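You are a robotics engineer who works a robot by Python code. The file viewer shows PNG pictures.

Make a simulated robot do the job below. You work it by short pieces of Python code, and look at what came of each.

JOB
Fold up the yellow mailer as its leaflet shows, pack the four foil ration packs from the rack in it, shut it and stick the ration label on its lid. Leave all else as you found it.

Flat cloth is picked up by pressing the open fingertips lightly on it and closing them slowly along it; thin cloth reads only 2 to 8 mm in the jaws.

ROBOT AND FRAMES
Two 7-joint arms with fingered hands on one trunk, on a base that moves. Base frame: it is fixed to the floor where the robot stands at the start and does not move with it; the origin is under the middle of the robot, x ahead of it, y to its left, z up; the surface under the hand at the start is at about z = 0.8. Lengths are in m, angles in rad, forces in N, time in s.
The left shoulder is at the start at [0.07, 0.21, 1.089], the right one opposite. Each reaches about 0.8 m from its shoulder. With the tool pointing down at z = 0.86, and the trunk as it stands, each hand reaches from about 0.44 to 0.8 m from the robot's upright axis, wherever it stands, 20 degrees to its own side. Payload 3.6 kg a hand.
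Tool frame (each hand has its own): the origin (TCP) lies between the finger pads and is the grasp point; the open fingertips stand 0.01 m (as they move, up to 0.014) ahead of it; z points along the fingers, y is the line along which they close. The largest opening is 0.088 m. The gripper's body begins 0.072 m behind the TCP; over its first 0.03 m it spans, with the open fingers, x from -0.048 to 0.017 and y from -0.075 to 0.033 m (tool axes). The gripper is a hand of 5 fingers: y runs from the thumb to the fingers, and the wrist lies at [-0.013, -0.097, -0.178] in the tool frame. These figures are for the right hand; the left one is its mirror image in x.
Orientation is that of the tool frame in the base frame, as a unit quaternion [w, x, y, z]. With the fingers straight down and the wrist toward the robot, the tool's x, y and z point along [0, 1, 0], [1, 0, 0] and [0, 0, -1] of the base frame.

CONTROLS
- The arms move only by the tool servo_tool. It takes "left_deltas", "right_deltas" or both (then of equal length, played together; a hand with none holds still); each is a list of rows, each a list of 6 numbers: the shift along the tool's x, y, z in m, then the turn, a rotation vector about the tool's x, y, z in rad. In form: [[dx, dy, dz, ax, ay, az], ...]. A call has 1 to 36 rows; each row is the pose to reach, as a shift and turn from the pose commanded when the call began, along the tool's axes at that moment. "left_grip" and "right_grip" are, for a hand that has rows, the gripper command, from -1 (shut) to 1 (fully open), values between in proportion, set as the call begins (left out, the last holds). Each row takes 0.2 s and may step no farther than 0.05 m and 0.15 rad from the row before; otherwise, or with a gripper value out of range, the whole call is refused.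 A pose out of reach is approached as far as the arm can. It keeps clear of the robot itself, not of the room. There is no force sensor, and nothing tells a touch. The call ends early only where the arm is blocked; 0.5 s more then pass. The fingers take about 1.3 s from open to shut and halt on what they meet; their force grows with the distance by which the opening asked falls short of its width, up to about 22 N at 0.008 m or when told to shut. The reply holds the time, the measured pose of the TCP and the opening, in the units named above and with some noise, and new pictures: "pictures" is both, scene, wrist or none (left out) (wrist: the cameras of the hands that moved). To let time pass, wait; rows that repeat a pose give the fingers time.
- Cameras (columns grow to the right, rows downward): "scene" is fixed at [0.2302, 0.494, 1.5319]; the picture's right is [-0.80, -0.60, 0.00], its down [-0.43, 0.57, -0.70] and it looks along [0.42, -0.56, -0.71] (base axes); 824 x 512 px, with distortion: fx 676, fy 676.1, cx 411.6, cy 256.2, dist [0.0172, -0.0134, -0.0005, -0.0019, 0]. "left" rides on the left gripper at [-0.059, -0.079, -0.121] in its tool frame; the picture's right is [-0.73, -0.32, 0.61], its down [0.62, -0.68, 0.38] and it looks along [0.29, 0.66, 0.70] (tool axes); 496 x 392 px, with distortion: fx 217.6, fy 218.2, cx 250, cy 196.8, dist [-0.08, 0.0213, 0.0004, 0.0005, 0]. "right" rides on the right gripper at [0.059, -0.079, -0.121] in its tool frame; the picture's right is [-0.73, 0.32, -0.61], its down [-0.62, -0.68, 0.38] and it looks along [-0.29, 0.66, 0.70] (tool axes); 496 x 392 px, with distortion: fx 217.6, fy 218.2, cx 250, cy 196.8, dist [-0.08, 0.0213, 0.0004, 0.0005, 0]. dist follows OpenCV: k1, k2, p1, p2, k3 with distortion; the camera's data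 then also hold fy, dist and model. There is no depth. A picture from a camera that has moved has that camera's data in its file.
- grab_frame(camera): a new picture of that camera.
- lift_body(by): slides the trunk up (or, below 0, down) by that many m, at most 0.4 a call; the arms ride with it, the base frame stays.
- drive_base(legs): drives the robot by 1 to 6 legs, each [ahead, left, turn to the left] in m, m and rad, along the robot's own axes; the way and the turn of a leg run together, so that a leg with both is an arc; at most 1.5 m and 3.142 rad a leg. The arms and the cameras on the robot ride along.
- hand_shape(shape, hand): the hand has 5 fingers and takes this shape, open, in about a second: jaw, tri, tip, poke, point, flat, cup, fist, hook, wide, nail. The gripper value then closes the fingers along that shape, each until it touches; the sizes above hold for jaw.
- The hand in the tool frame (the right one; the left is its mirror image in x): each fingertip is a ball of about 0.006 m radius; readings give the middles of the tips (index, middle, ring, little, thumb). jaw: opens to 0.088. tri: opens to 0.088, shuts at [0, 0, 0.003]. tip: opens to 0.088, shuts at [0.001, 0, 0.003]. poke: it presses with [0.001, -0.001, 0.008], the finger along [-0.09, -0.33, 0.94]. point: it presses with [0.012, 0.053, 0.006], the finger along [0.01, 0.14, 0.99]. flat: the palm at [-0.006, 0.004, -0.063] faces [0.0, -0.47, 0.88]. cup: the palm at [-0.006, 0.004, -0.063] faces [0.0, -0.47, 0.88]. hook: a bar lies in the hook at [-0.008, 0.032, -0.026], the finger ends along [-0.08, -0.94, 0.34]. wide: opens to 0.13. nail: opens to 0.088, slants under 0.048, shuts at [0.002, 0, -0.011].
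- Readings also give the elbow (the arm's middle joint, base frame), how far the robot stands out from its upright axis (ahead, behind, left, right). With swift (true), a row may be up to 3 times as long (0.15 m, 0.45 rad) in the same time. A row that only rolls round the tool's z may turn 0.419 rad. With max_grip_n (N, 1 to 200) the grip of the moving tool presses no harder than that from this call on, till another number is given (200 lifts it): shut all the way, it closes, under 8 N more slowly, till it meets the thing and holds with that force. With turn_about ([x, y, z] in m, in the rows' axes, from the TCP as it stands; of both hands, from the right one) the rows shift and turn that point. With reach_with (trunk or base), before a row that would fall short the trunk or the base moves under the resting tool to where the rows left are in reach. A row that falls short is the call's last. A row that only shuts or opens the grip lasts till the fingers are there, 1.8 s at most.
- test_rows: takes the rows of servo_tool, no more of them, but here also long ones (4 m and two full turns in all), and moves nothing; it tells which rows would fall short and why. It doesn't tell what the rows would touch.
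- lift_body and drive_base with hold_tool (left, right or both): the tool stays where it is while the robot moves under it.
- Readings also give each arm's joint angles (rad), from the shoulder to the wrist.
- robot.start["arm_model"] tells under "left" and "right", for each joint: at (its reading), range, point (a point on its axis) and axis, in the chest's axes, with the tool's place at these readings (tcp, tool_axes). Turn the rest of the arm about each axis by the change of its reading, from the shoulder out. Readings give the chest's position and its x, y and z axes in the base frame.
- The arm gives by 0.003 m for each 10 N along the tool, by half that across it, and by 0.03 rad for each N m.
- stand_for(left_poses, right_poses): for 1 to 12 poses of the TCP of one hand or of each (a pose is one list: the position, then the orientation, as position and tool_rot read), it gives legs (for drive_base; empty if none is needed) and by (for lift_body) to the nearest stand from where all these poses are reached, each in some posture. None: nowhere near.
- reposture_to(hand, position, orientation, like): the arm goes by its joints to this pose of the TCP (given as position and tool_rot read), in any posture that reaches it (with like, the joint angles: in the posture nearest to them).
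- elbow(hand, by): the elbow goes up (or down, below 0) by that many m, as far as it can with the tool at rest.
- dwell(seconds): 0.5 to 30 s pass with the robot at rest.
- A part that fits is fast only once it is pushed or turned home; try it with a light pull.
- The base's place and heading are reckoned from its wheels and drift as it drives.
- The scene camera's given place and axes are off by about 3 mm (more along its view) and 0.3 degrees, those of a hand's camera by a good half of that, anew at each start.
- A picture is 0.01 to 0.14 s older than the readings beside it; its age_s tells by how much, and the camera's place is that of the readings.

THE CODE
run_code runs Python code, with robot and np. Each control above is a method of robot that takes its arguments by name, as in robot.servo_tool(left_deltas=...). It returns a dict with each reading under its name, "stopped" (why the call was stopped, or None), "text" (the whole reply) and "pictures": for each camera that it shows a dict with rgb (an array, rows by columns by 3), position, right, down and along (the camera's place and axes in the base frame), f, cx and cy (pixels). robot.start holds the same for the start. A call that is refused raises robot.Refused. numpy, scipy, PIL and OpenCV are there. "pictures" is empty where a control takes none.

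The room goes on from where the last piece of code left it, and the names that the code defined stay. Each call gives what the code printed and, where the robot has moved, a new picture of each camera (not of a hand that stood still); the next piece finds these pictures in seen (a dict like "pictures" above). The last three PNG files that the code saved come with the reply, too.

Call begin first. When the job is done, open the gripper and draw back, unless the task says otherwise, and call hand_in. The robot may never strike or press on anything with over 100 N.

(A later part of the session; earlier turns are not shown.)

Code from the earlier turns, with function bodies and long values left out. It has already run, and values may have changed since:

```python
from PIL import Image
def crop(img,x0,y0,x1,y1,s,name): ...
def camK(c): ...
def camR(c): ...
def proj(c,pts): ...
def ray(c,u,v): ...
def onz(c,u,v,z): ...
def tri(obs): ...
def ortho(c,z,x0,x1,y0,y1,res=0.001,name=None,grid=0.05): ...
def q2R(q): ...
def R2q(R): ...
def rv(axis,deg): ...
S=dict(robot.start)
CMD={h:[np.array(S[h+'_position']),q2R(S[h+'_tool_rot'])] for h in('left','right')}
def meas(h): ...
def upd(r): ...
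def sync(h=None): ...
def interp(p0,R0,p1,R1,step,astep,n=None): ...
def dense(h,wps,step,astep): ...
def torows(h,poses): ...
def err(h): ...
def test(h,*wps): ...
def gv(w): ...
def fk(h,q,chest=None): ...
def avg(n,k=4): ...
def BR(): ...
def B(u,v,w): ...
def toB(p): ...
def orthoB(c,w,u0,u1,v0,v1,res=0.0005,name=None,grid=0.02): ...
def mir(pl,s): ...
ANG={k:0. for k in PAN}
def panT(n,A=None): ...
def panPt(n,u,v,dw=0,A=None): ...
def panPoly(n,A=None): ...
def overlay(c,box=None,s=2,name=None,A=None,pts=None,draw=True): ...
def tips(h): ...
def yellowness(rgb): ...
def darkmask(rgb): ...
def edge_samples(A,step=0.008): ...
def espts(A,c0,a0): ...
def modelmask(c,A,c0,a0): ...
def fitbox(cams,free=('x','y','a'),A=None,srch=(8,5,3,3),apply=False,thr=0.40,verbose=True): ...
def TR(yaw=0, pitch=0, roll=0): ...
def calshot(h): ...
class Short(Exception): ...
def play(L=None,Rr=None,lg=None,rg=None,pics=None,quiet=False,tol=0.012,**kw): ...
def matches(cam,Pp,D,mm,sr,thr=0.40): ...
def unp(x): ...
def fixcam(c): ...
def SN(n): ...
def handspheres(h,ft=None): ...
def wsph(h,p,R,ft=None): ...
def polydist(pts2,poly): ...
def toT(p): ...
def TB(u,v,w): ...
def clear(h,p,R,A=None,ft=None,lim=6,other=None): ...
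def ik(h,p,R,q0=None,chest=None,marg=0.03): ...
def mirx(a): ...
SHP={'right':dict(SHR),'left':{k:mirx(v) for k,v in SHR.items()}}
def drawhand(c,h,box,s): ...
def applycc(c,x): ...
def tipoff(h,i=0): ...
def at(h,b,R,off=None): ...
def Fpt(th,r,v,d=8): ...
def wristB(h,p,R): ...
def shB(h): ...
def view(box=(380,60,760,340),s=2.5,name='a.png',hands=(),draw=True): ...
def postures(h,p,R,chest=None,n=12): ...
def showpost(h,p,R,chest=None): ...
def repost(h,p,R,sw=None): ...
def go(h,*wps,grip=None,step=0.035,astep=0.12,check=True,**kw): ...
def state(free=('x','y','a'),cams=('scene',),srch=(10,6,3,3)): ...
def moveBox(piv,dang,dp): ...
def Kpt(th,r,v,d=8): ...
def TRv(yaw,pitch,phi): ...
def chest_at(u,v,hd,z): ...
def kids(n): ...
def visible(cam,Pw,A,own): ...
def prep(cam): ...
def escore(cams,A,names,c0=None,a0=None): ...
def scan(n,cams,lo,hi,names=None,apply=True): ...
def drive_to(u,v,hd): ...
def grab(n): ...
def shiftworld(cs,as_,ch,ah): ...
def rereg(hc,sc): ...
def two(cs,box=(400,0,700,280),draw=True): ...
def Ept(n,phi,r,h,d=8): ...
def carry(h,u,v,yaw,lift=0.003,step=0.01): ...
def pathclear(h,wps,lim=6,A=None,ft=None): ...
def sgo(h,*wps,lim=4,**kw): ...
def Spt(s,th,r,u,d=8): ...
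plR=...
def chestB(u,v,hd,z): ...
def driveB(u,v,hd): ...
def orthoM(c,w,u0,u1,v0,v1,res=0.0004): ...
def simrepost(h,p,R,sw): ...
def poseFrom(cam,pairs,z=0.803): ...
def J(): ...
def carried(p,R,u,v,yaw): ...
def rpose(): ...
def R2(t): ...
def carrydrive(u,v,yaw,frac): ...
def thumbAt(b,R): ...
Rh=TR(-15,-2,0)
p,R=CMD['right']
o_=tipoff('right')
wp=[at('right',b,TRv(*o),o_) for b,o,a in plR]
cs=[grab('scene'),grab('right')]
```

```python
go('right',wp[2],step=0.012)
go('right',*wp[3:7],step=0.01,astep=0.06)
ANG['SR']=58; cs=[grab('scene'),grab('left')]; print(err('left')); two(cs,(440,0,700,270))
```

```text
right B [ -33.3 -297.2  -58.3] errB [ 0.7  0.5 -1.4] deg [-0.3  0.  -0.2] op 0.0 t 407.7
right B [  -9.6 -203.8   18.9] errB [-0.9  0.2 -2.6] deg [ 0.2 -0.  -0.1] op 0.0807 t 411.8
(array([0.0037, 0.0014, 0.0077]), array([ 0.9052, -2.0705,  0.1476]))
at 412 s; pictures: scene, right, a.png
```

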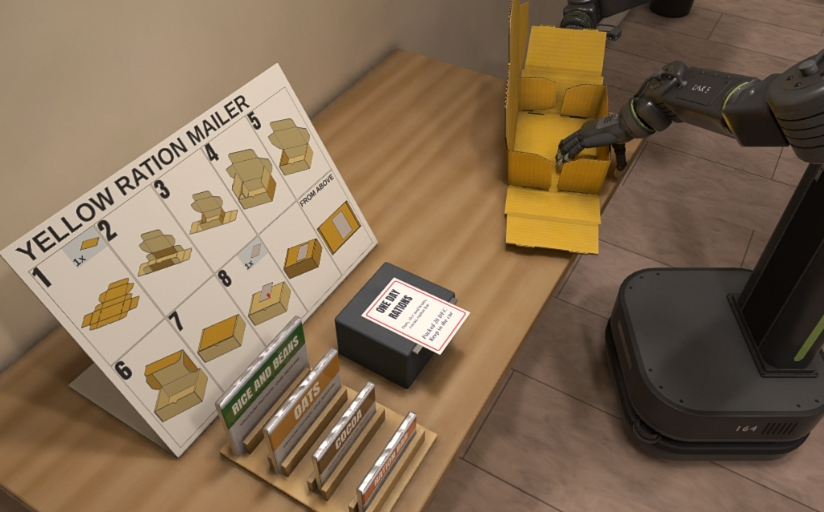

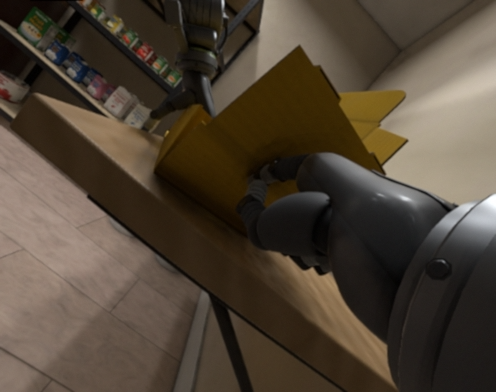

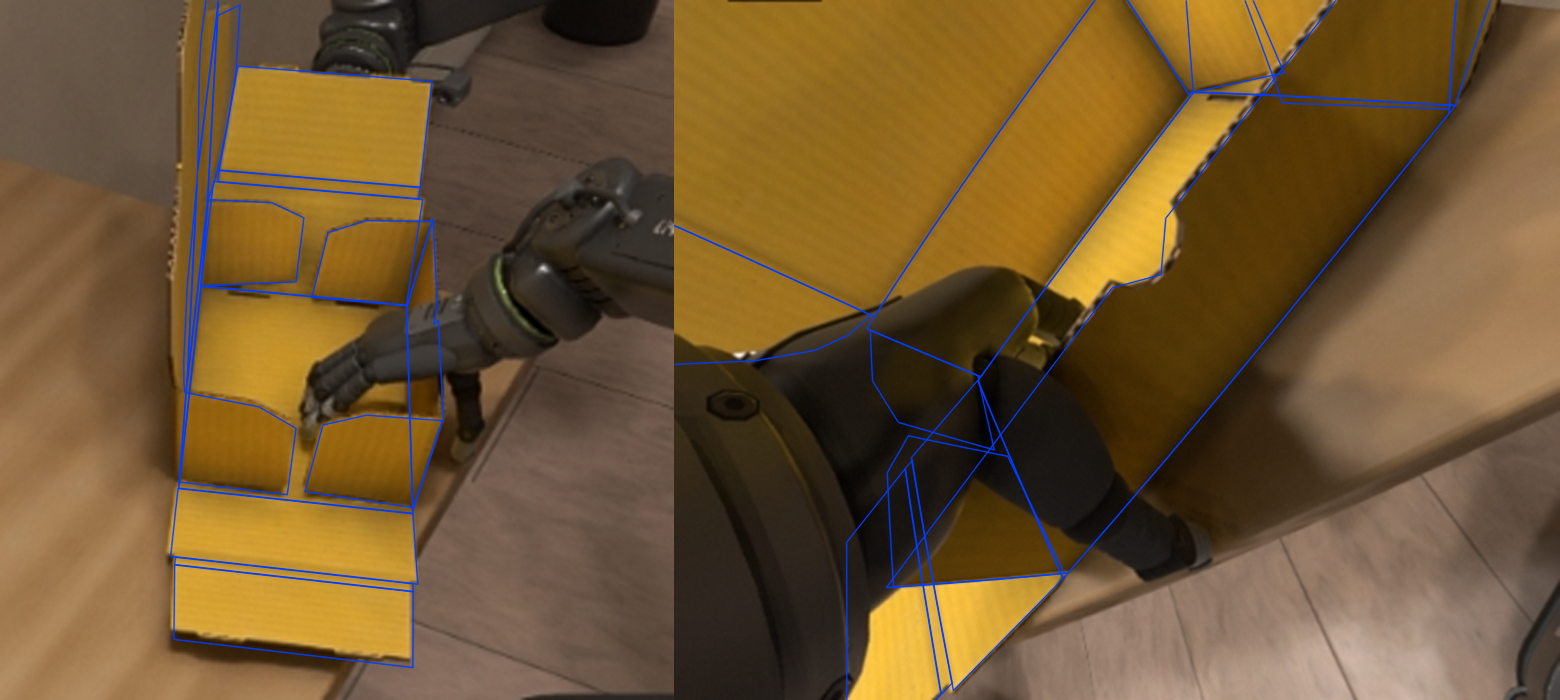

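```python
go('right',wp[7],step=0.008,astep=0.06); c1=grab('scene')
go('right',wp[8],step=0.006,astep=0.06)
ANG['SR']=89; c2=grab('scene'); r2=grab('right')
Image.fromarray(np.hstack([overlay(c1,(470,0,650,200),3.3,draw=False),overlay(c2,(470,0,650,200),3.3,draw=False)])).save('a.png')
```

```text
right B [  -2.  -187.3   22. ] errB [-0.3  0.1 -0.2] deg [ 0.4 -0.2  0. ] op 0.0002 t 415.6
right B [  -0.9 -169.6   28.7] errB [-0.8  0.8 -0.2] deg [ 0.2 -0.1  0.1] op 0.0805 t 417.3
at 418 s; pictures: scene, right, a.png
```

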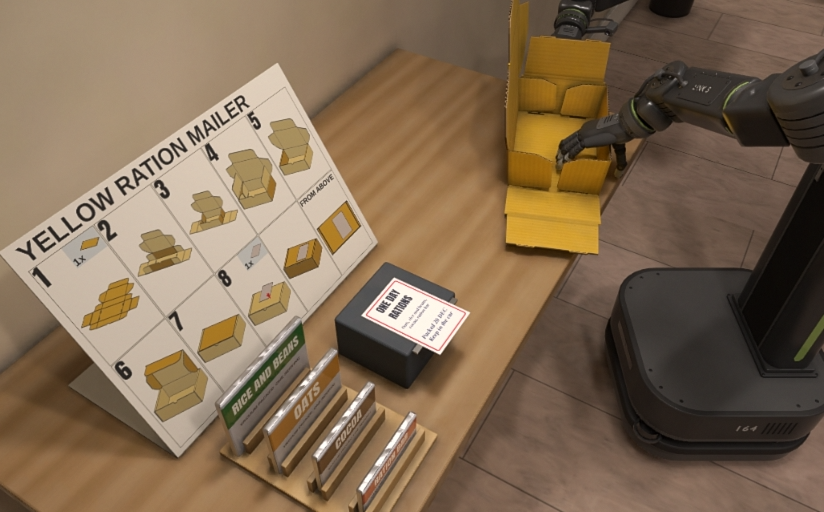

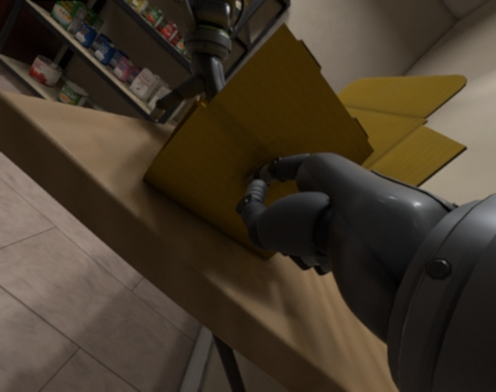

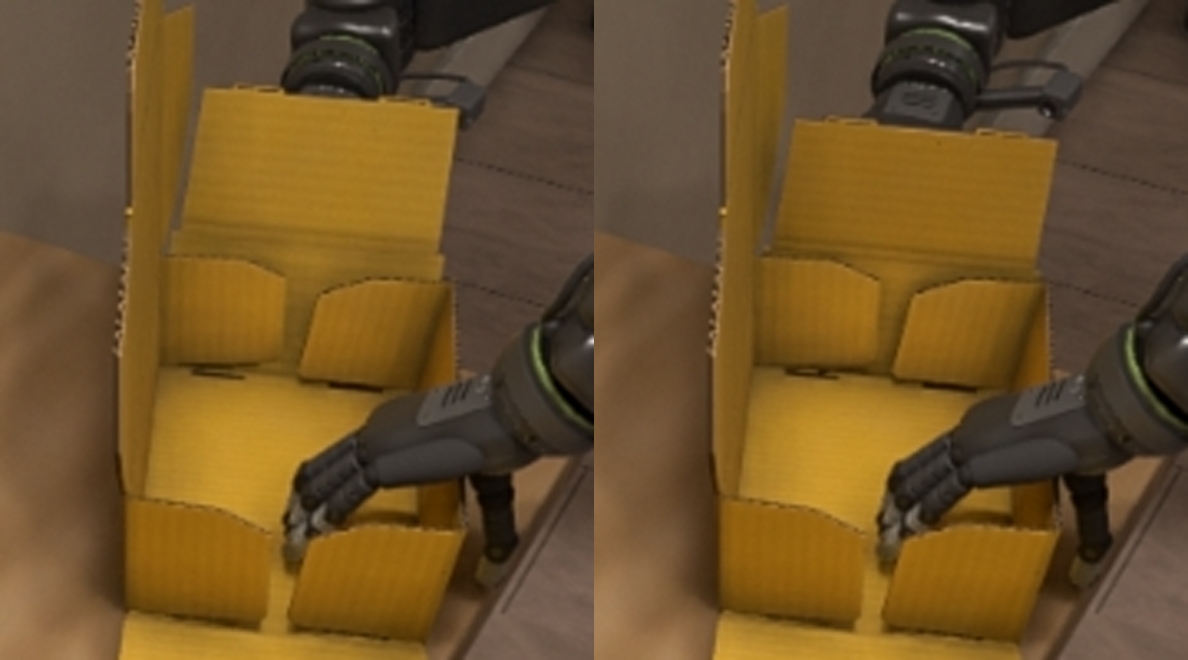

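```python
go('right',wp[7],at('right',Spt(-1,50,62,-10),TRv(78,40,0),o_),at('right',(-15,-255,60),TRv(75,42,0),o_),at('right',(-15,-300,95),TRv(78,45,0),o_),step=0.015)
ANG['SR']=46
upd(robot.hand_shape(shape='jaw',hand='right'))
def rollpose(sg,F,psi,D,u=-0.008,yaw=88):
    y=np.array([np.cos(np.radians(psi)),np.sin(np.radians(psi))]); z=np.array([y[1],-y[0]]); t=np.array(F)-y*D/2-z*2.5
    return (B(u,sg*(116.5-t[0])/1e3,t[1]/1e3),TR(-sg*yaw,psi,0))
def Itip(beta,r=55,S_=90):
    b=np.radians(beta); p=np.array([8*np.sin(b/2)+r*np.sin(b)-8*np.cos(b),74.5+8*np.cos(b/2)+r*np.cos(b)+8*np.sin(b)])
    return R2(np.radians(90-S_))@p+[0,1.5]
def ftD(h,D):
    f=np.array(SHP[h]['jaw']).copy(); f[:4,1]=D/2e3; f[4,1]=-D/2e3; return f
def rollplan(sg):
    pl=[]
    for S_,be,psi,D in((46,0,55,100),(60,8,55,100),(75,15,55,100),(88,25,55,100),(88,45,55,100)): pl.append((Itip(be,55,S_),psi,D,S_,be))
    for be,ht in((60,42),(72,42),(84,42),(96,42),(108,41),(119,40),(129,38),(138,36),(146,34),(153,32),(160,30),(166,28)):
        F=Itip(be,55,88); d=F-np.array([-10.5,ht]); pl.append((F,np.degrees(np.arctan2(d[1],d[0])),min(100,np.linalg.norm(d)),88,be))
    return pl
RP=rollplan(-1); ANG['K']=84
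for F,psi,D,S_,be in RP: print(np.round(F),round(psi),round(D),be,clear('right',*rollpose(-1,F,psi,D),A=dict(ANG,SR=S_,PR=be/2,IR=be/2),ft=ftD('right',D),lim=4))
pre=rollpose(-1,RP[0][0]+[-25,-12],55,100)
print(test('right',pre,*[rollpose(-1,*x[:3]) for x in RP])[:300]); J()
cs=[grab('scene'),grab('right')]; scan('SR',cs,35,60,kids('SR')); two(cs,(440,0,700,270))
```

```text
right B [ -10.8 -339.9   55.1] errB [ 0.5  0.6 -1. ] deg [ 0.3  0.  -0.1] op 0.0805 t 423.5
[-101.   95.] 55 100 0 {'IR/f0': 1, 'IR/tip0': 0, 'IR/f1': 1, 'IR/tip1': 0, 'IR/f2': 3, 'IR/tip2': 1, 'IR/tip3': 4}
[-69. 121.] 55 100 8 {'IR/f0': 4, 'IR/tip0': 0, 'IR/f1': 3, 'IR/tip1': 0, 'IR/tip2': 1}
[-28. 136.] 55 100 15 {'IR/tip0': 0, 'IR/tip1': 0, 'IR/tip2': 1}
[ 13. 138.] 55 100 25 {'IR/tip0': 0, 'IR/tip1': 0, 'IR/tip2': 1}
[ 32. 129.] 55 100 45 {'IR/tip0': 0, 'IR/tip1': 0, 'IR/tip2': 1}
[ 44. 119.] 55 94 60 {'SR/tip4': 2, 'IR/tip0': 0, 'IR/tip1': 0, 'IR/tip2': 0}
[ 51. 109.] 47 91 72 {'SR/tip4': 2, 'IR/tip0': 0, 'IR/tip1': 0, 'IR/tip2': 0}
[56. 98.] 40 87 84 {'SR/tip4': 2, 'IR/tip0': 0, 'IR/tip1': 0, 'IR/tip2': 0}
[59. 86.] 32 82 96 {'SR/tip4': 2, 'IR/tip0': 0, 'IR/tip1': 0, 'IR/tip2': 0}
[59. 73.] 25 76 108 {'SR/tip4': 1, 'IR/tip0': 0, 'IR/tip1': 0, 'IR/tip2': 0}
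[57. 62.] 18 71 119 {'SR/tip4': 1, 'IR/tip0': 0, 'IR/tip1': 0, 'IR/tip2': 0}
[53. 53.] 13 65 129 {'SR/th': 4, 'SR/tip4': 1, 'IR/tip0': 0, 'IR/tip1': 0, 'IR/tip2': 0}
[49. 45.] 9 60 138 {'SR/th': 3, 'SR/tip4': 1, 'IR/tip0': 0, 'IR/tip1': 0, 'IR/tip2': -1}
[44. 39.] 5 54 146 {'SR/th': 3, 'SR/tip4': 1, 'IR/tip0': 0, 'IR/tip1': 0, 'IR/f2': 4, 'IR/tip2': -1}
[39. 34.] 2 49 153 {'SR/th': 3, 'SR/tip4': 1, 'IR/tip0': 0, 'IR/tip1': 0, 'IR/f2': 4, 'IR/tip2': -1}
[33. 30.] 0 44 160 {'SR/th': 3, 'SR/tip4': 1, 'IR/tip0': 0, 'IR/tip1': 0, 'IR/f2': 4, 'IR/tip2': -1}
[28. 27.] -2 39 166 {'SR/th': 3, 'SR/tip4': 1, 'IR/tip0': 0, 'IR/tip1': 0, 'IR/f2': 3, 'IR/tip2': -1, 'IR/tip3': 3}
every row is in reach
right fingertips at the last pose, as now bent (base frame): [[0.632, -0.511, 0.826], [0.645, -0.505, 0.824], [0.657, -0.499, 0.828], [0.671, -0.495, 0.844], [0.678, -0.6, 0.83]]
qL [1.138, 0.67, -1.953, 1.929, 0.244, -0.904, 1.428] qR [-0.007, 0.84, -0.194, 1.211, 2.433, -1.306, -1.936]
scan SR [(np.float64(60.0), 10.81), (np.float64(35.0), 4.92)]
at 425 s; pictures: scene, right, a.png
```

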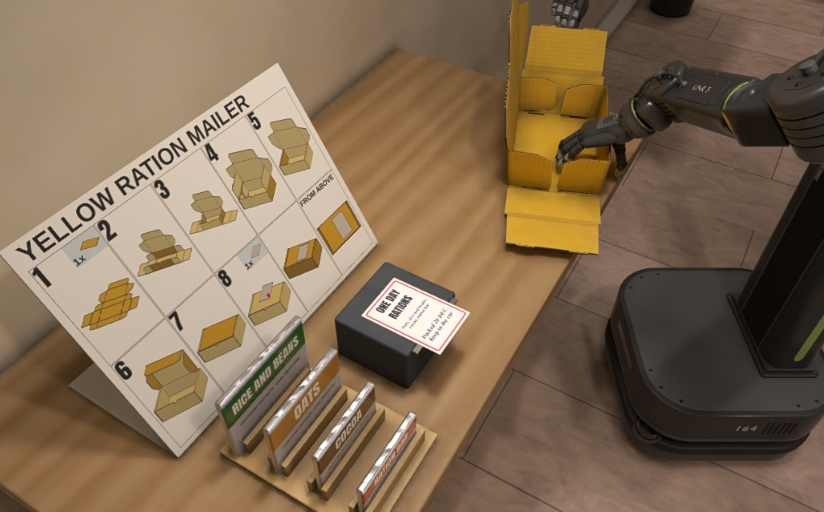

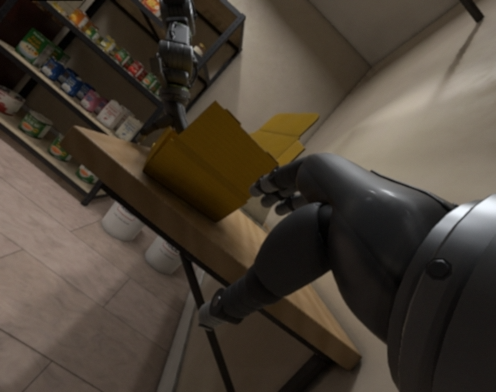

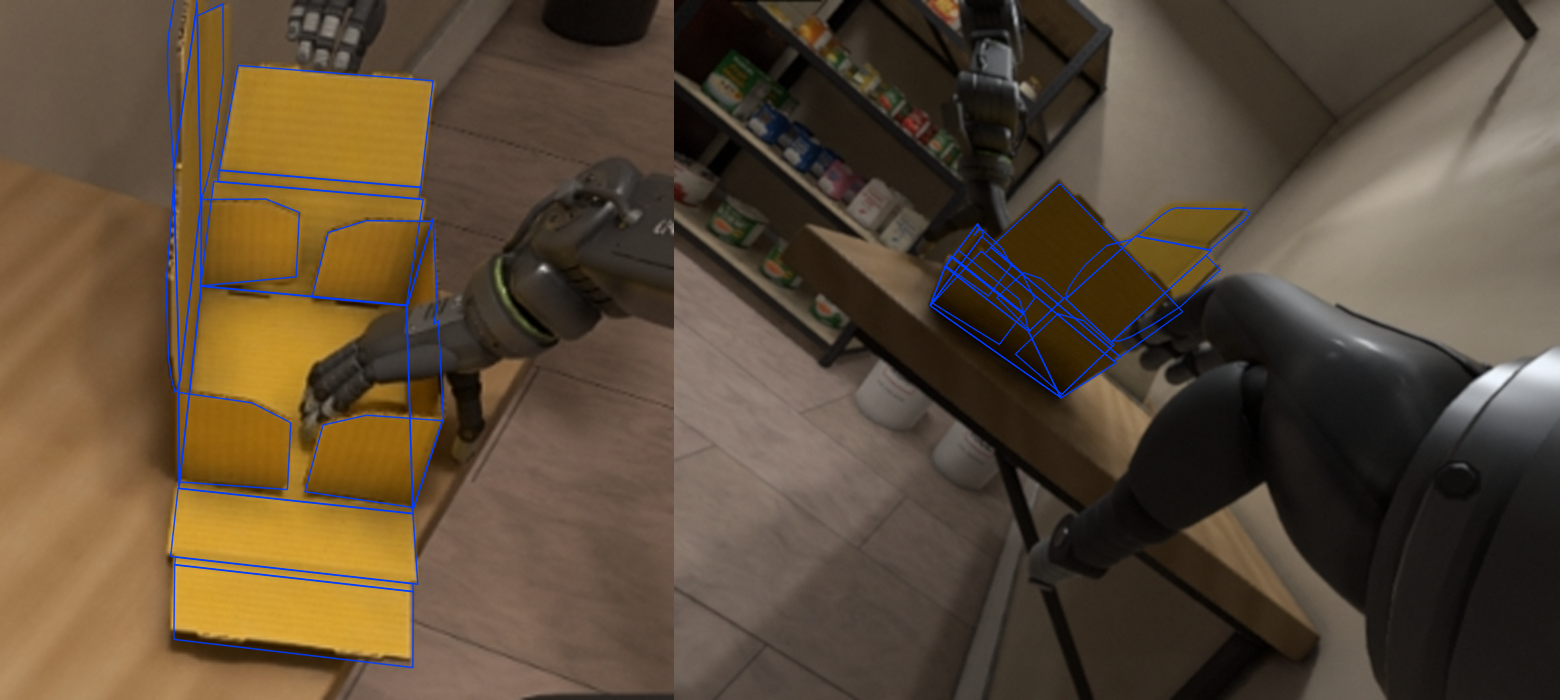

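```python
pre=rollpose(-1,np.array([-105,112]),55,100)
sgo('right',pre,grip=1,step=0.02)
go('right',*[rollpose(-1,*x[:3]) for x in RP[1:5]],step=0.01)
c1=grab('scene')
def rollstep(h,sg,x,**kw):
    go(h,rollpose(sg,*x[:3]),grip=gv((x[2]-12.5)/1e3),step=0.008,astep=0.07,quiet=True,**kw); e=err(h)
    print(x[4],'op',S[h+'_opening'],'want',round(x[2]-12.5),'err',np.round(e[0]@BR()*1e3,1),np.round(e[1],1),'mid',np.round(toB(tips(h))[1]*1e3),'th',np.round(toB(tips(h))[4]*1e3))
for x in RP[5:9]: rollstep('right',-1,x)
ANG.update(SR=88,PR=48,IR=48)
c2=grab('scene'); r2=grab('right')
Image.fromarray(np.hstack([overlay(c1,(480,0,650,200),3.2,draw=False),overlay(c2,(480,0,650,200),3.2),overlay(r2,(60,0,380,320),2)])).save('a.png')
```

```text
right B [  -8.8 -250.9   72.7] errB [-0.8  1.3  0.2] deg [-0.2 -0.  -0.1] op 0.0805 t 429.2
right B [ -10.2 -114.7   90. ] errB [-2.2  0.6  0.4] deg [ 0.2  0.2 -0. ] op 0.08 t 433.4
60 op 0.0783 want 82 err [-1.6  0.8  1.2] [ 0.2  0.2 -0.1] mid [  1. -72. 119.] th [ -11. -127.   44.]
72 op 0.0797 want 78 err [-0.9  1.6  0.4] [ 0.1  0.1 -0.1] mid [  1. -64. 108.] th [  -9. -126.   41.]
84 op 0.0755 want 74 err [-0.9  1.1 -0.2] [-0.   0.2 -0.1] mid [  1. -60.  95.] th [  -9. -123.   44.]
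96 op 0.0702 want 69 err [-0.6  0.7 -0.4] [ 0.   0.1 -0.3] mid [  2. -59.  84.] th [  -8. -124.   43.]
at 439 s; pictures: scene, right, a.png
```

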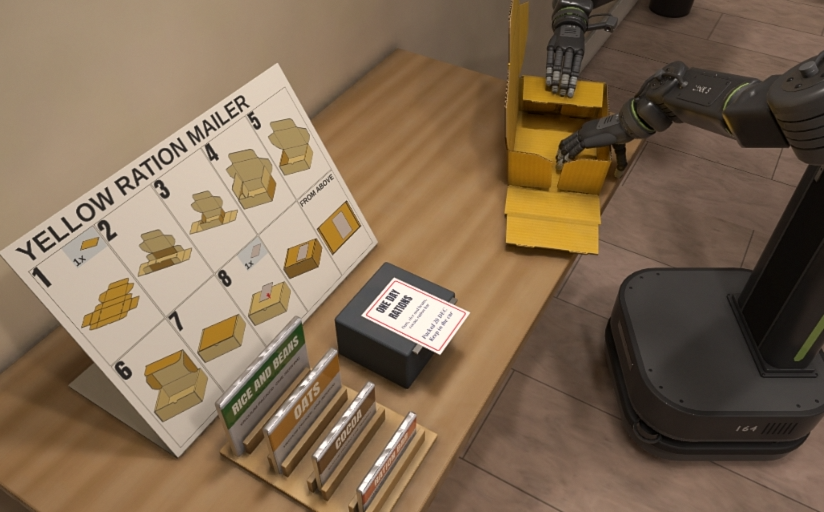

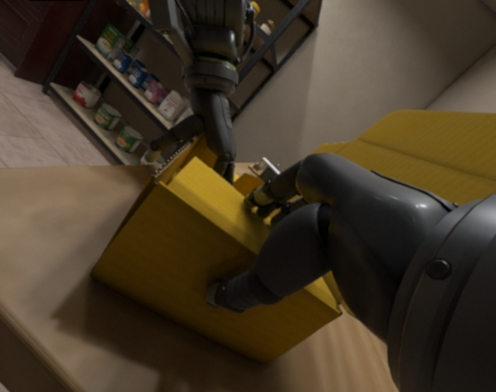

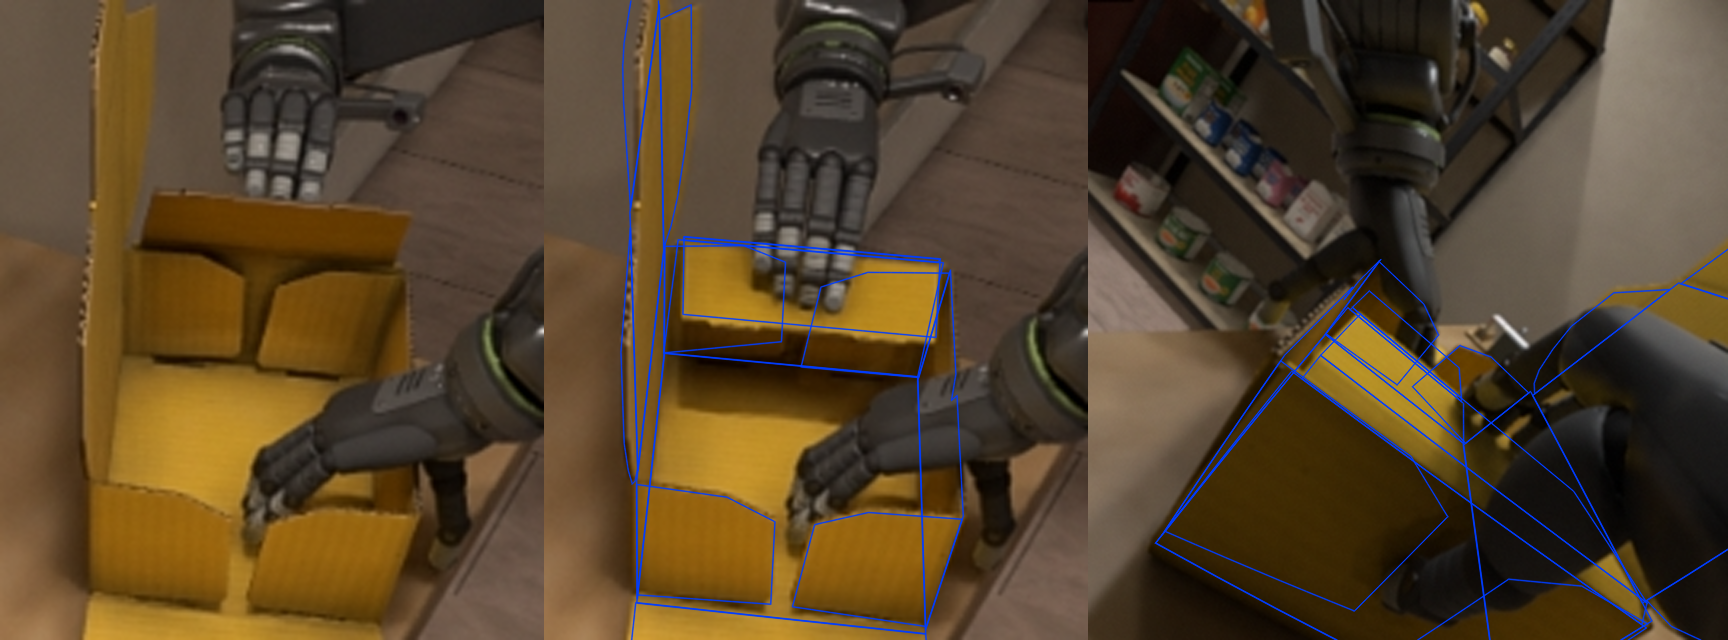

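```python
for x in RP[9:15]: rollstep('right',-1,x)
ANG.update(SR=89,PR=78,IR=76)
c2=grab('scene'); r2=grab('right'); l2=grab('left')
Image.fromarray(np.hstack([overlay(c2,(480,0,650,200),3.2,draw=False),overlay(l2,(250,0,450,160),4,draw=False),overlay(r2,(60,30,380,350),2,draw=False)])).save('a.png')
```

```text
108 op 0.0623 want 64 err [-1.6  0.9 -0.5] [-0.   0.2 -0.3] mid [  1. -58.  71.] th [ -12. -123.   42.]
119 op 0.056 want 58 err [-0.1 -0.6  1.2] [-0.  -0.1 -0.1] mid [  3. -63.  62.] th [  -9. -125.   43.]
129 op 0.051 want 53 err [-0.7  0.   0.7] [ 0.1 -0.  -0.2] mid [  1. -66.  53.] th [ -10. -123.   40.]
138 op 0.0445 want 47 err [ 0.3 -0.5  0.3] [ 0.  -0.2 -0. ] mid [  2. -71.  45.] th [  -9. -124.   36.]
146 op 0.0372 want 42 err [ 0.3 -0.1  0.7] [ 0.2 -0.1 -0.1] mid [  3. -77.  39.] th [  -9. -123.   35.]
153 op 0.0348 want 37 err [-0.6 -1.6  1. ] [ 0.2 -0.1  0. ] mid [  1. -82.  34.] th [  -9. -125.   34.]
at 449 s; pictures: scene, right, a.png
```

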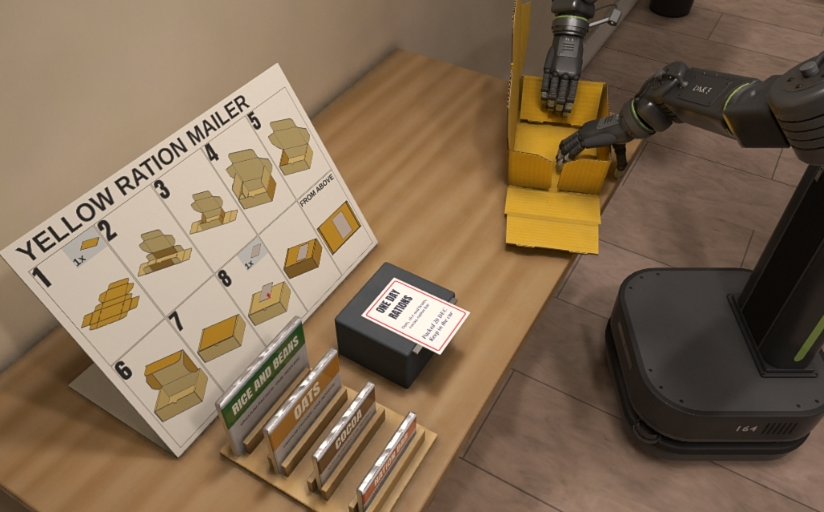

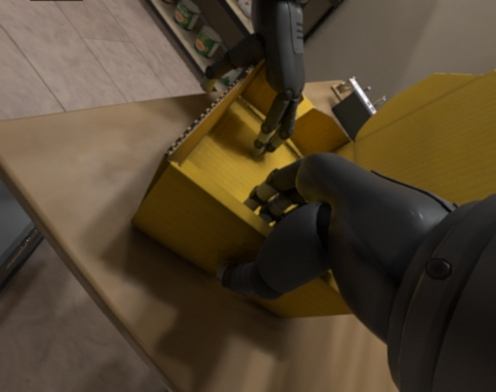

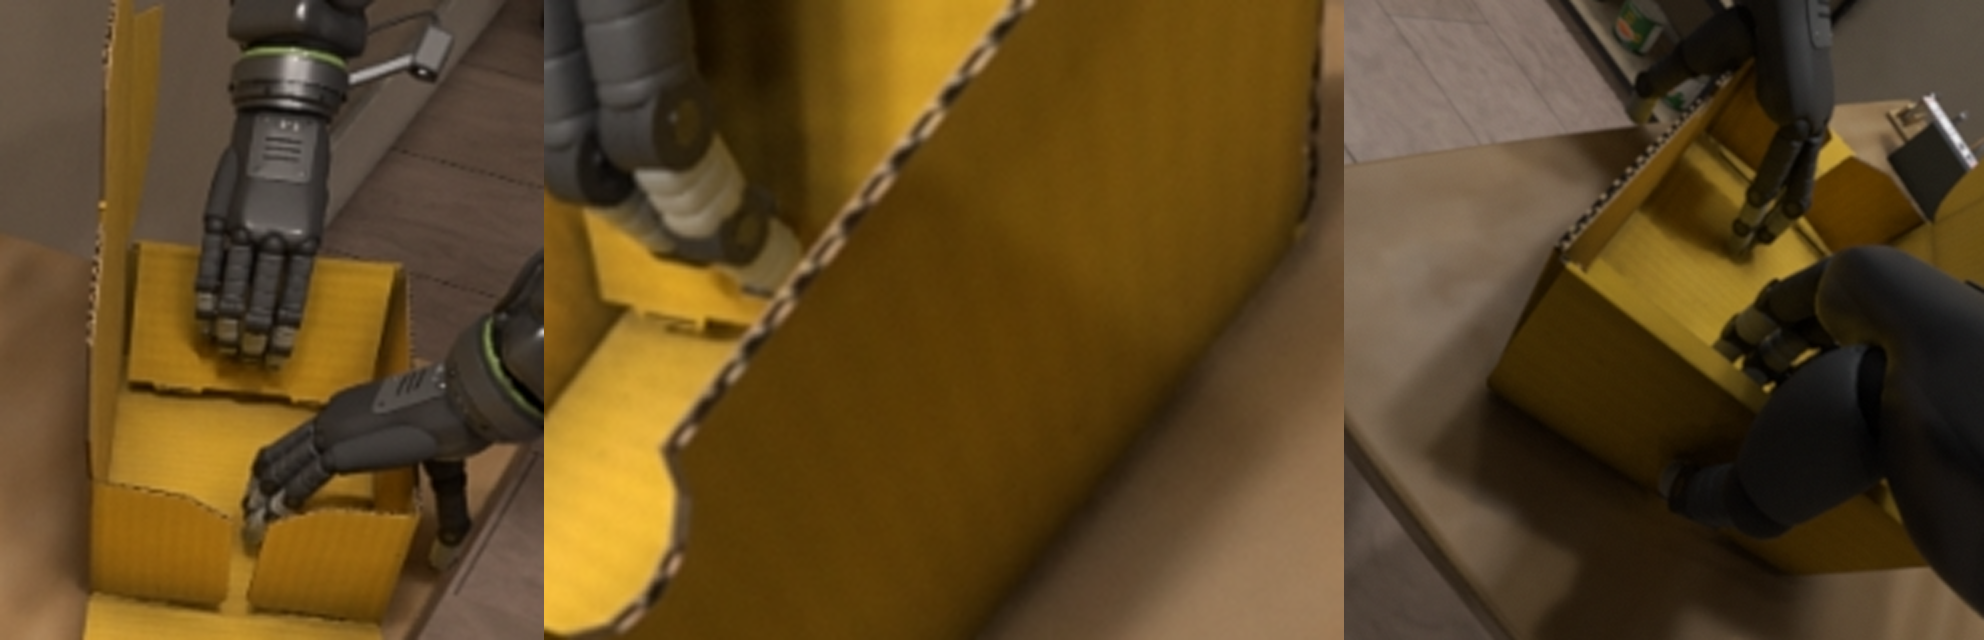

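```python
for x in RP[15:]: rollstep('right',-1,x)
c1=grab('scene'); l1=grab('left')
rollstep('right',-1,(np.array([21.5,24.5]),-2,32,89,173))
c2=grab('scene')
Rq=CMD['right'][1]
go('right',(B(-0.008,-0.1125,0.025),Rq),grip=gv(0.012),step=0.003); print(S['right_opening'])
go('right',(None,None),grip=-1); print(S['right_opening'],np.round(toB(tips('right'))*1e3))
c3=grab('scene'); l3=grab('left')
Image.fromarray(np.hstack([overlay(x_,(505,60,625,150),4.5,draw=False) for x_ in(c1,c2,c3)])).save('a.png')
Image.fromarray(np.hstack([overlay(x_,(250,0,400,110),5,draw=False) for x_ in(l1,l3)])).save('b.png')
```

```text
160 op 0.0285 want 31 err [ 1.7 -3.   0.5] [ 0.2 -0.2 -0.1] mid [  3. -89.  30.] th [  -7. -124.   32.]
166 op 0.0281 want 26 err [0.4 0.6 0.9] [ 0.3 -0.2  0.2] mid [  2. -90.  27.] th [  -9. -124.   30.]
173 op 0.0229 want 20 err [-0.1  2.4  3.2] [ 0.4 -0.1  0.3] mid [  1. -91.  27.] th [  -9. -122.   29.]
right B [  -8.  -108.9   29.8] errB [-0.   3.6  4.8] deg [ 0.4 -0.1  0.3] op 0.0211 t 455.1
0.0211
right B [  -8.1 -109.4   29.6] errB [-0.1  3.1  4.6] deg [ 0.4 -0.1  0.3] op 0.021 t 455.9
0.021 [[ -12.  -93.   27.]
 [   2.  -94.   27.]
 [  15.  -92.   29.]
 [  28.  -94.   39.]
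 [  -8. -123.   28.]]
at 457 s; pictures: scene, right, a.png, b.png
```

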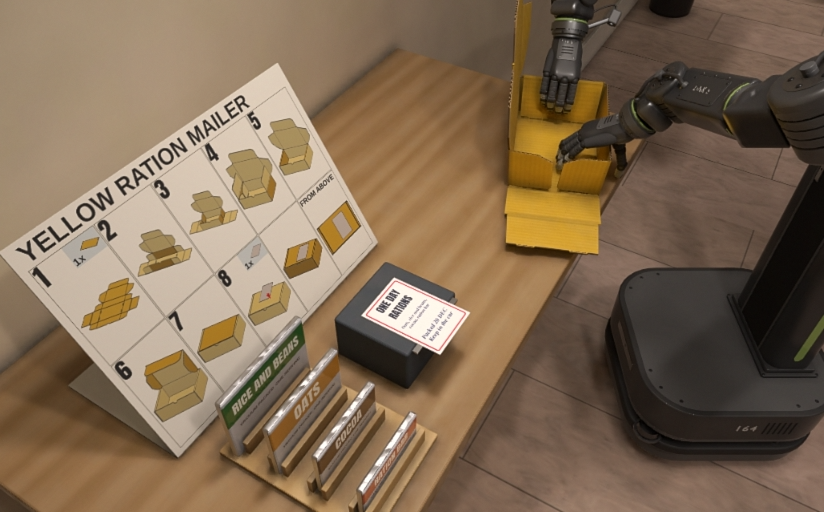

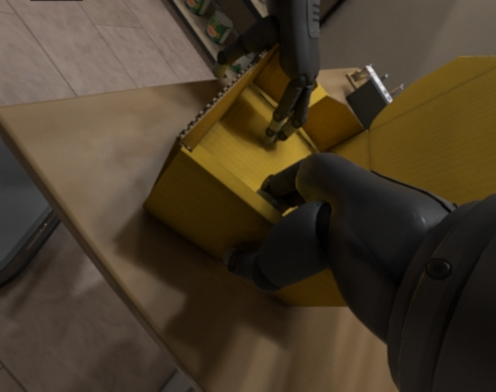

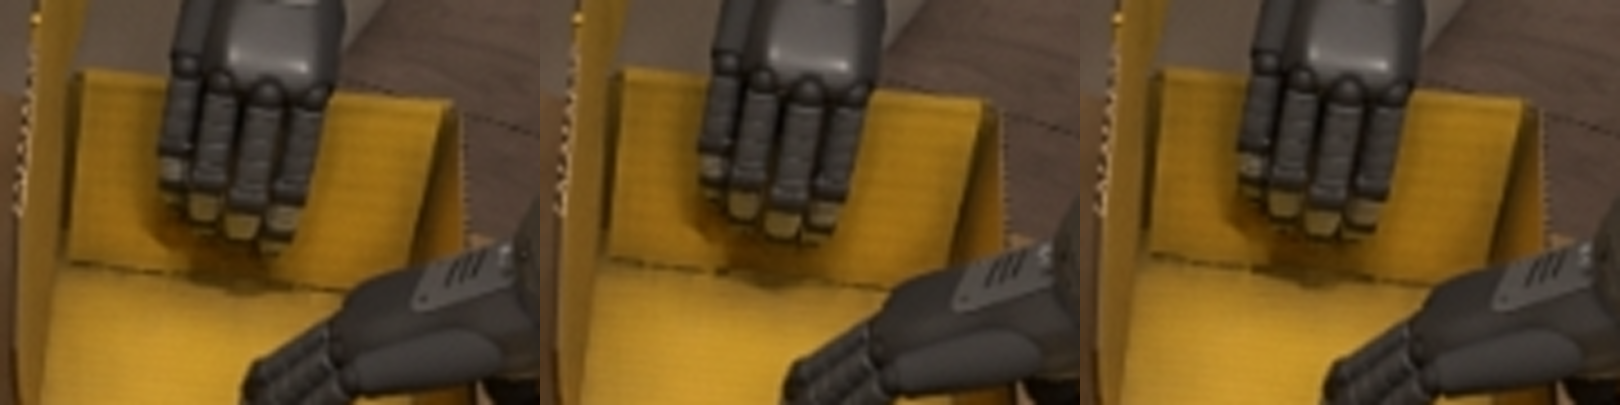

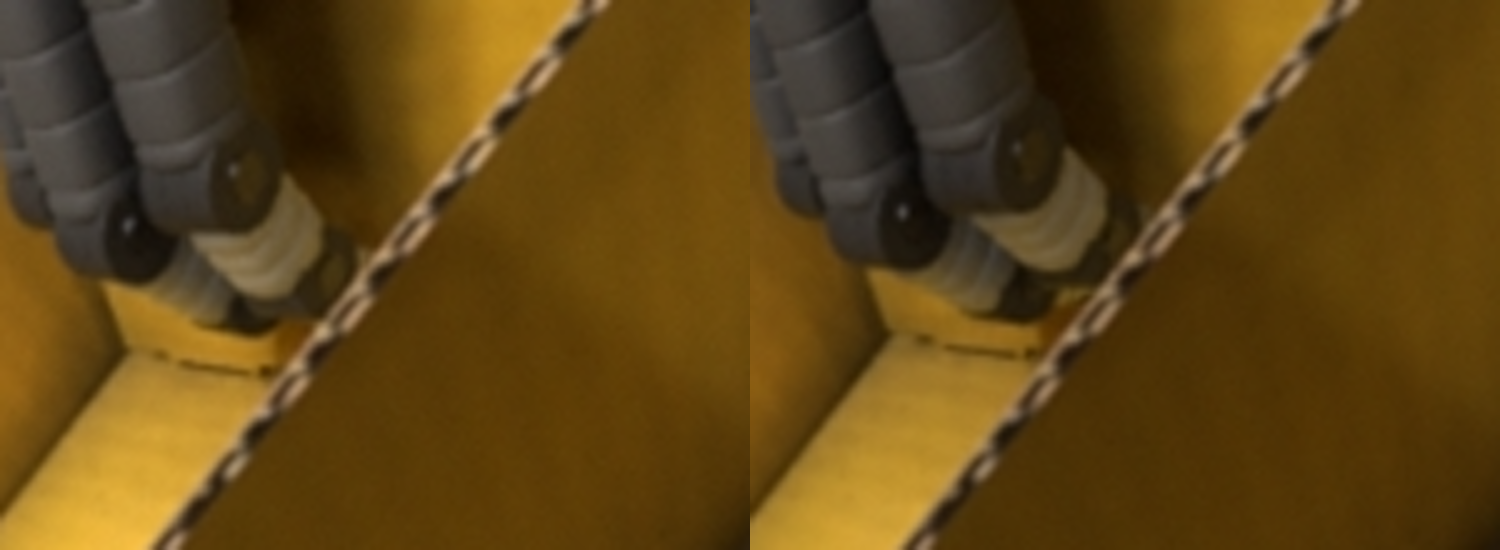

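```python
go('right',(B(-0.008,-0.109,0.029),Rq),grip=gv(0.024),step=0.003)
go('right',(B(-0.008,-0.110,0.036),Rq),step=0.003)
go('right',(None,None),grip=-1); print(S['right_opening'],np.round(toB(tips('right'))*1e3))
c3=grab('scene'); l3=grab('left')
Image.fromarray(np.hstack([overlay(c3,(505,60,625,150),6,draw=False),overlay(l3,(250,0,400,108),5,draw=False)])).save('a.png')
```

```text
right B [  -9.4 -108.5   29.1] errB [-1.4  0.5  0.1] deg [ 0.  -0.1 -0.1] op 0.0245 t 459.6
right B [  -9.7 -110.5   34.8] errB [-1.7 -0.5 -1.2] deg [ 0.  -0.1 -0.1] op 0.0245 t 461.0
right B [  -8.1 -108.2   36.4] errB [-0.1  1.8  0.4] deg [ 0.1 -0.   0.1] op 0.0185 t 462.1
0.0185 [[ -12.  -96.   34.]
 [   1.  -95.   34.]
 [  16.  -96.   35.]
 [  29.  -96.   45.]
 [  -9. -123.   35.]]
at 463 s; pictures: scene, right, a.png
```

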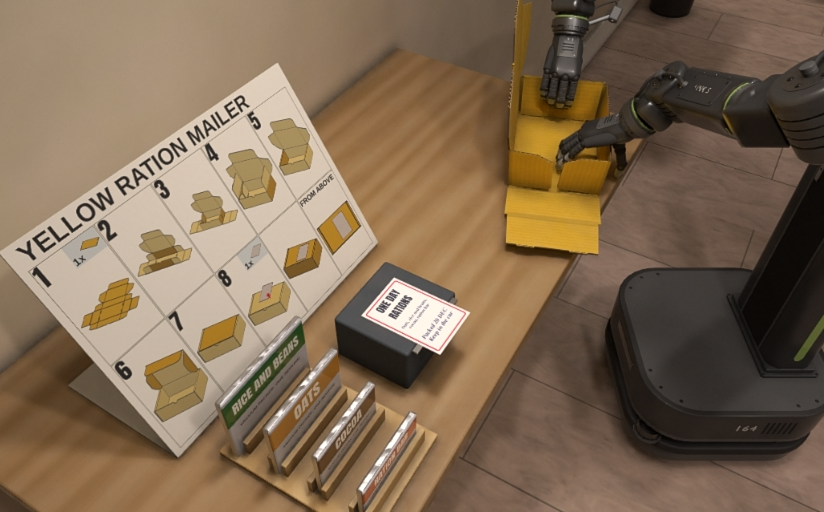

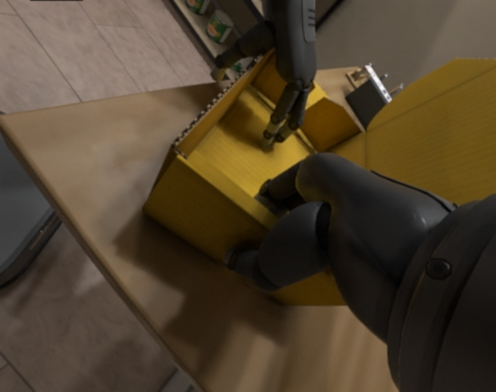

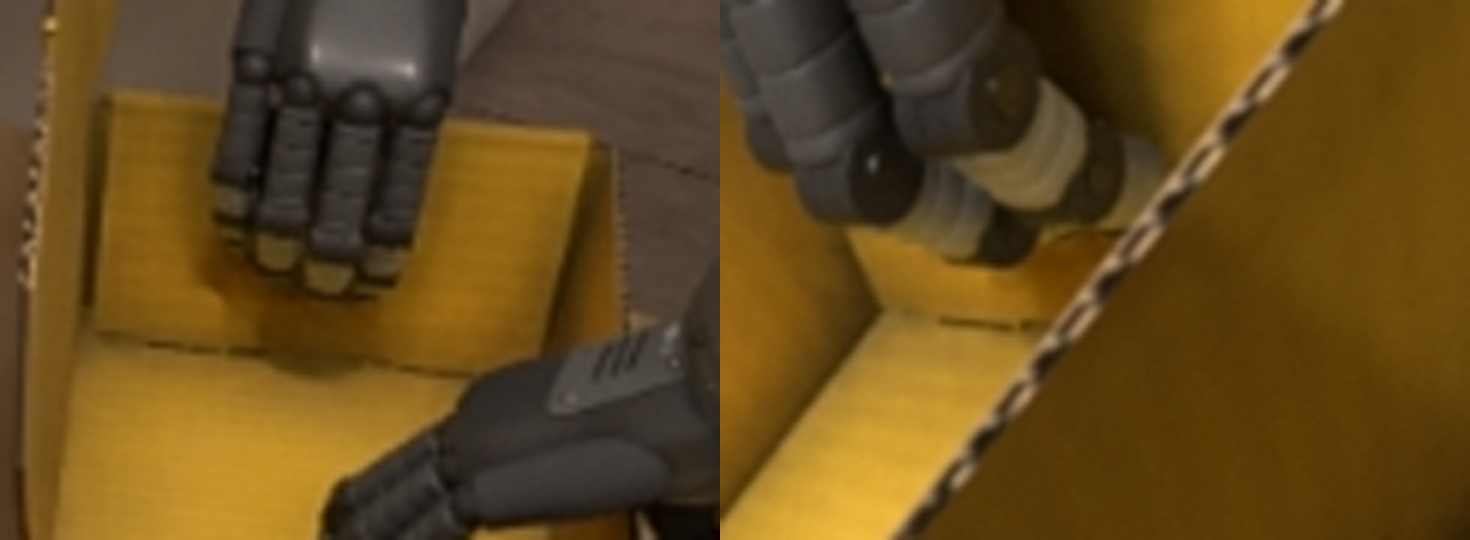

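```python
c3=avg('scene',3); l3=avg('left',3); r3=avg('right',2)
ims=[orthoM(x_,0.003,-0.085,0.085,-0.135,-0.06,0.0002) for x_ in(c3,l3)]
Image.fromarray(np.hstack(ims)).save('a.png')
ANG.update(SR=90,PR=88,IR=87)
Image.fromarray(np.hstack([overlay(r3,(130,120,330,320),4,draw=False),overlay(r3,(130,120,330,320),4)])).save('b.png')
print(S['right_fingertips'])
```

```text
[[0.0043, 0.0118, 0.0017], [-0.0086, 0.0134, 0.0016], [-0.0234, 0.0131, 0.001], [-0.0363, 0.0127, -0.0094], [0.0001, -0.0144, 0.0019]]
at 466 s; pictures: a.png, b.png
```

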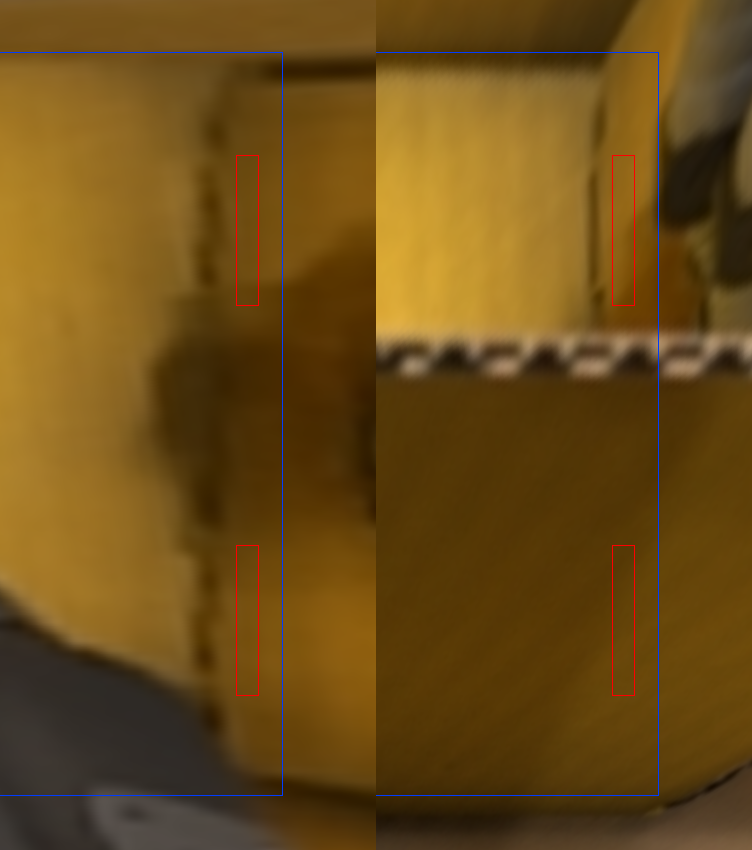

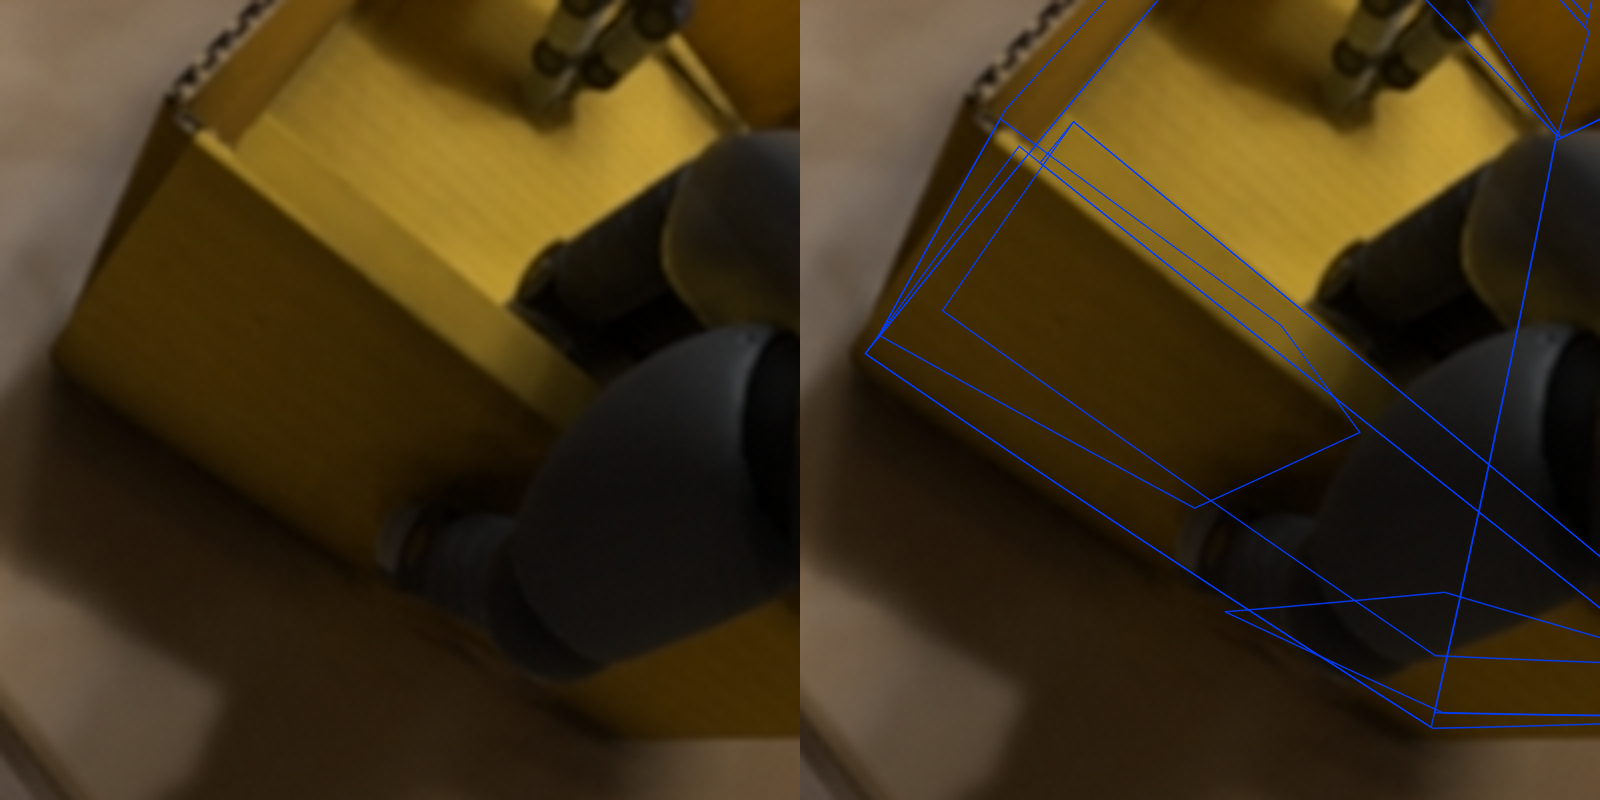

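```python
for ps in(3,8):
    go('right',(B(-0.008,-0.111,0.037),TR(88,ps,0)),astep=0.04,step=0.003); print(S['right_opening'],np.round(toB(tips('right'))*1e3)[[1,4]].tolist())
l3=avg('left',2); c3=grab('scene')
Image.fromarray(np.hstack([orthoM(l3,0.003,-0.0,0.085,-0.135,-0.06,0.0002)[:424],overlay(c3,(505,60,625,150),4.72,draw=False)[:424]])).save('a.png')
```

```text
right B [  -9.  -112.7   37.1] errB [-1.  -1.7  0.1] deg [-0.3 -0.1  0.1] op 0.0115 t 469.6
0.0115 [[1.0, -103.0, 35.0], [-9.0, -122.0, 36.0]]
right B [  -9.3 -113.1   37.2] errB [-1.3 -2.1  0.2] deg [-0.1 -0.1  0.1] op 0.0118 t 470.9
0.0118 [[-0.0, -104.0, 36.0], [-9.0, -122.0, 35.0]]
at 472 s; pictures: scene, right, a.png
```

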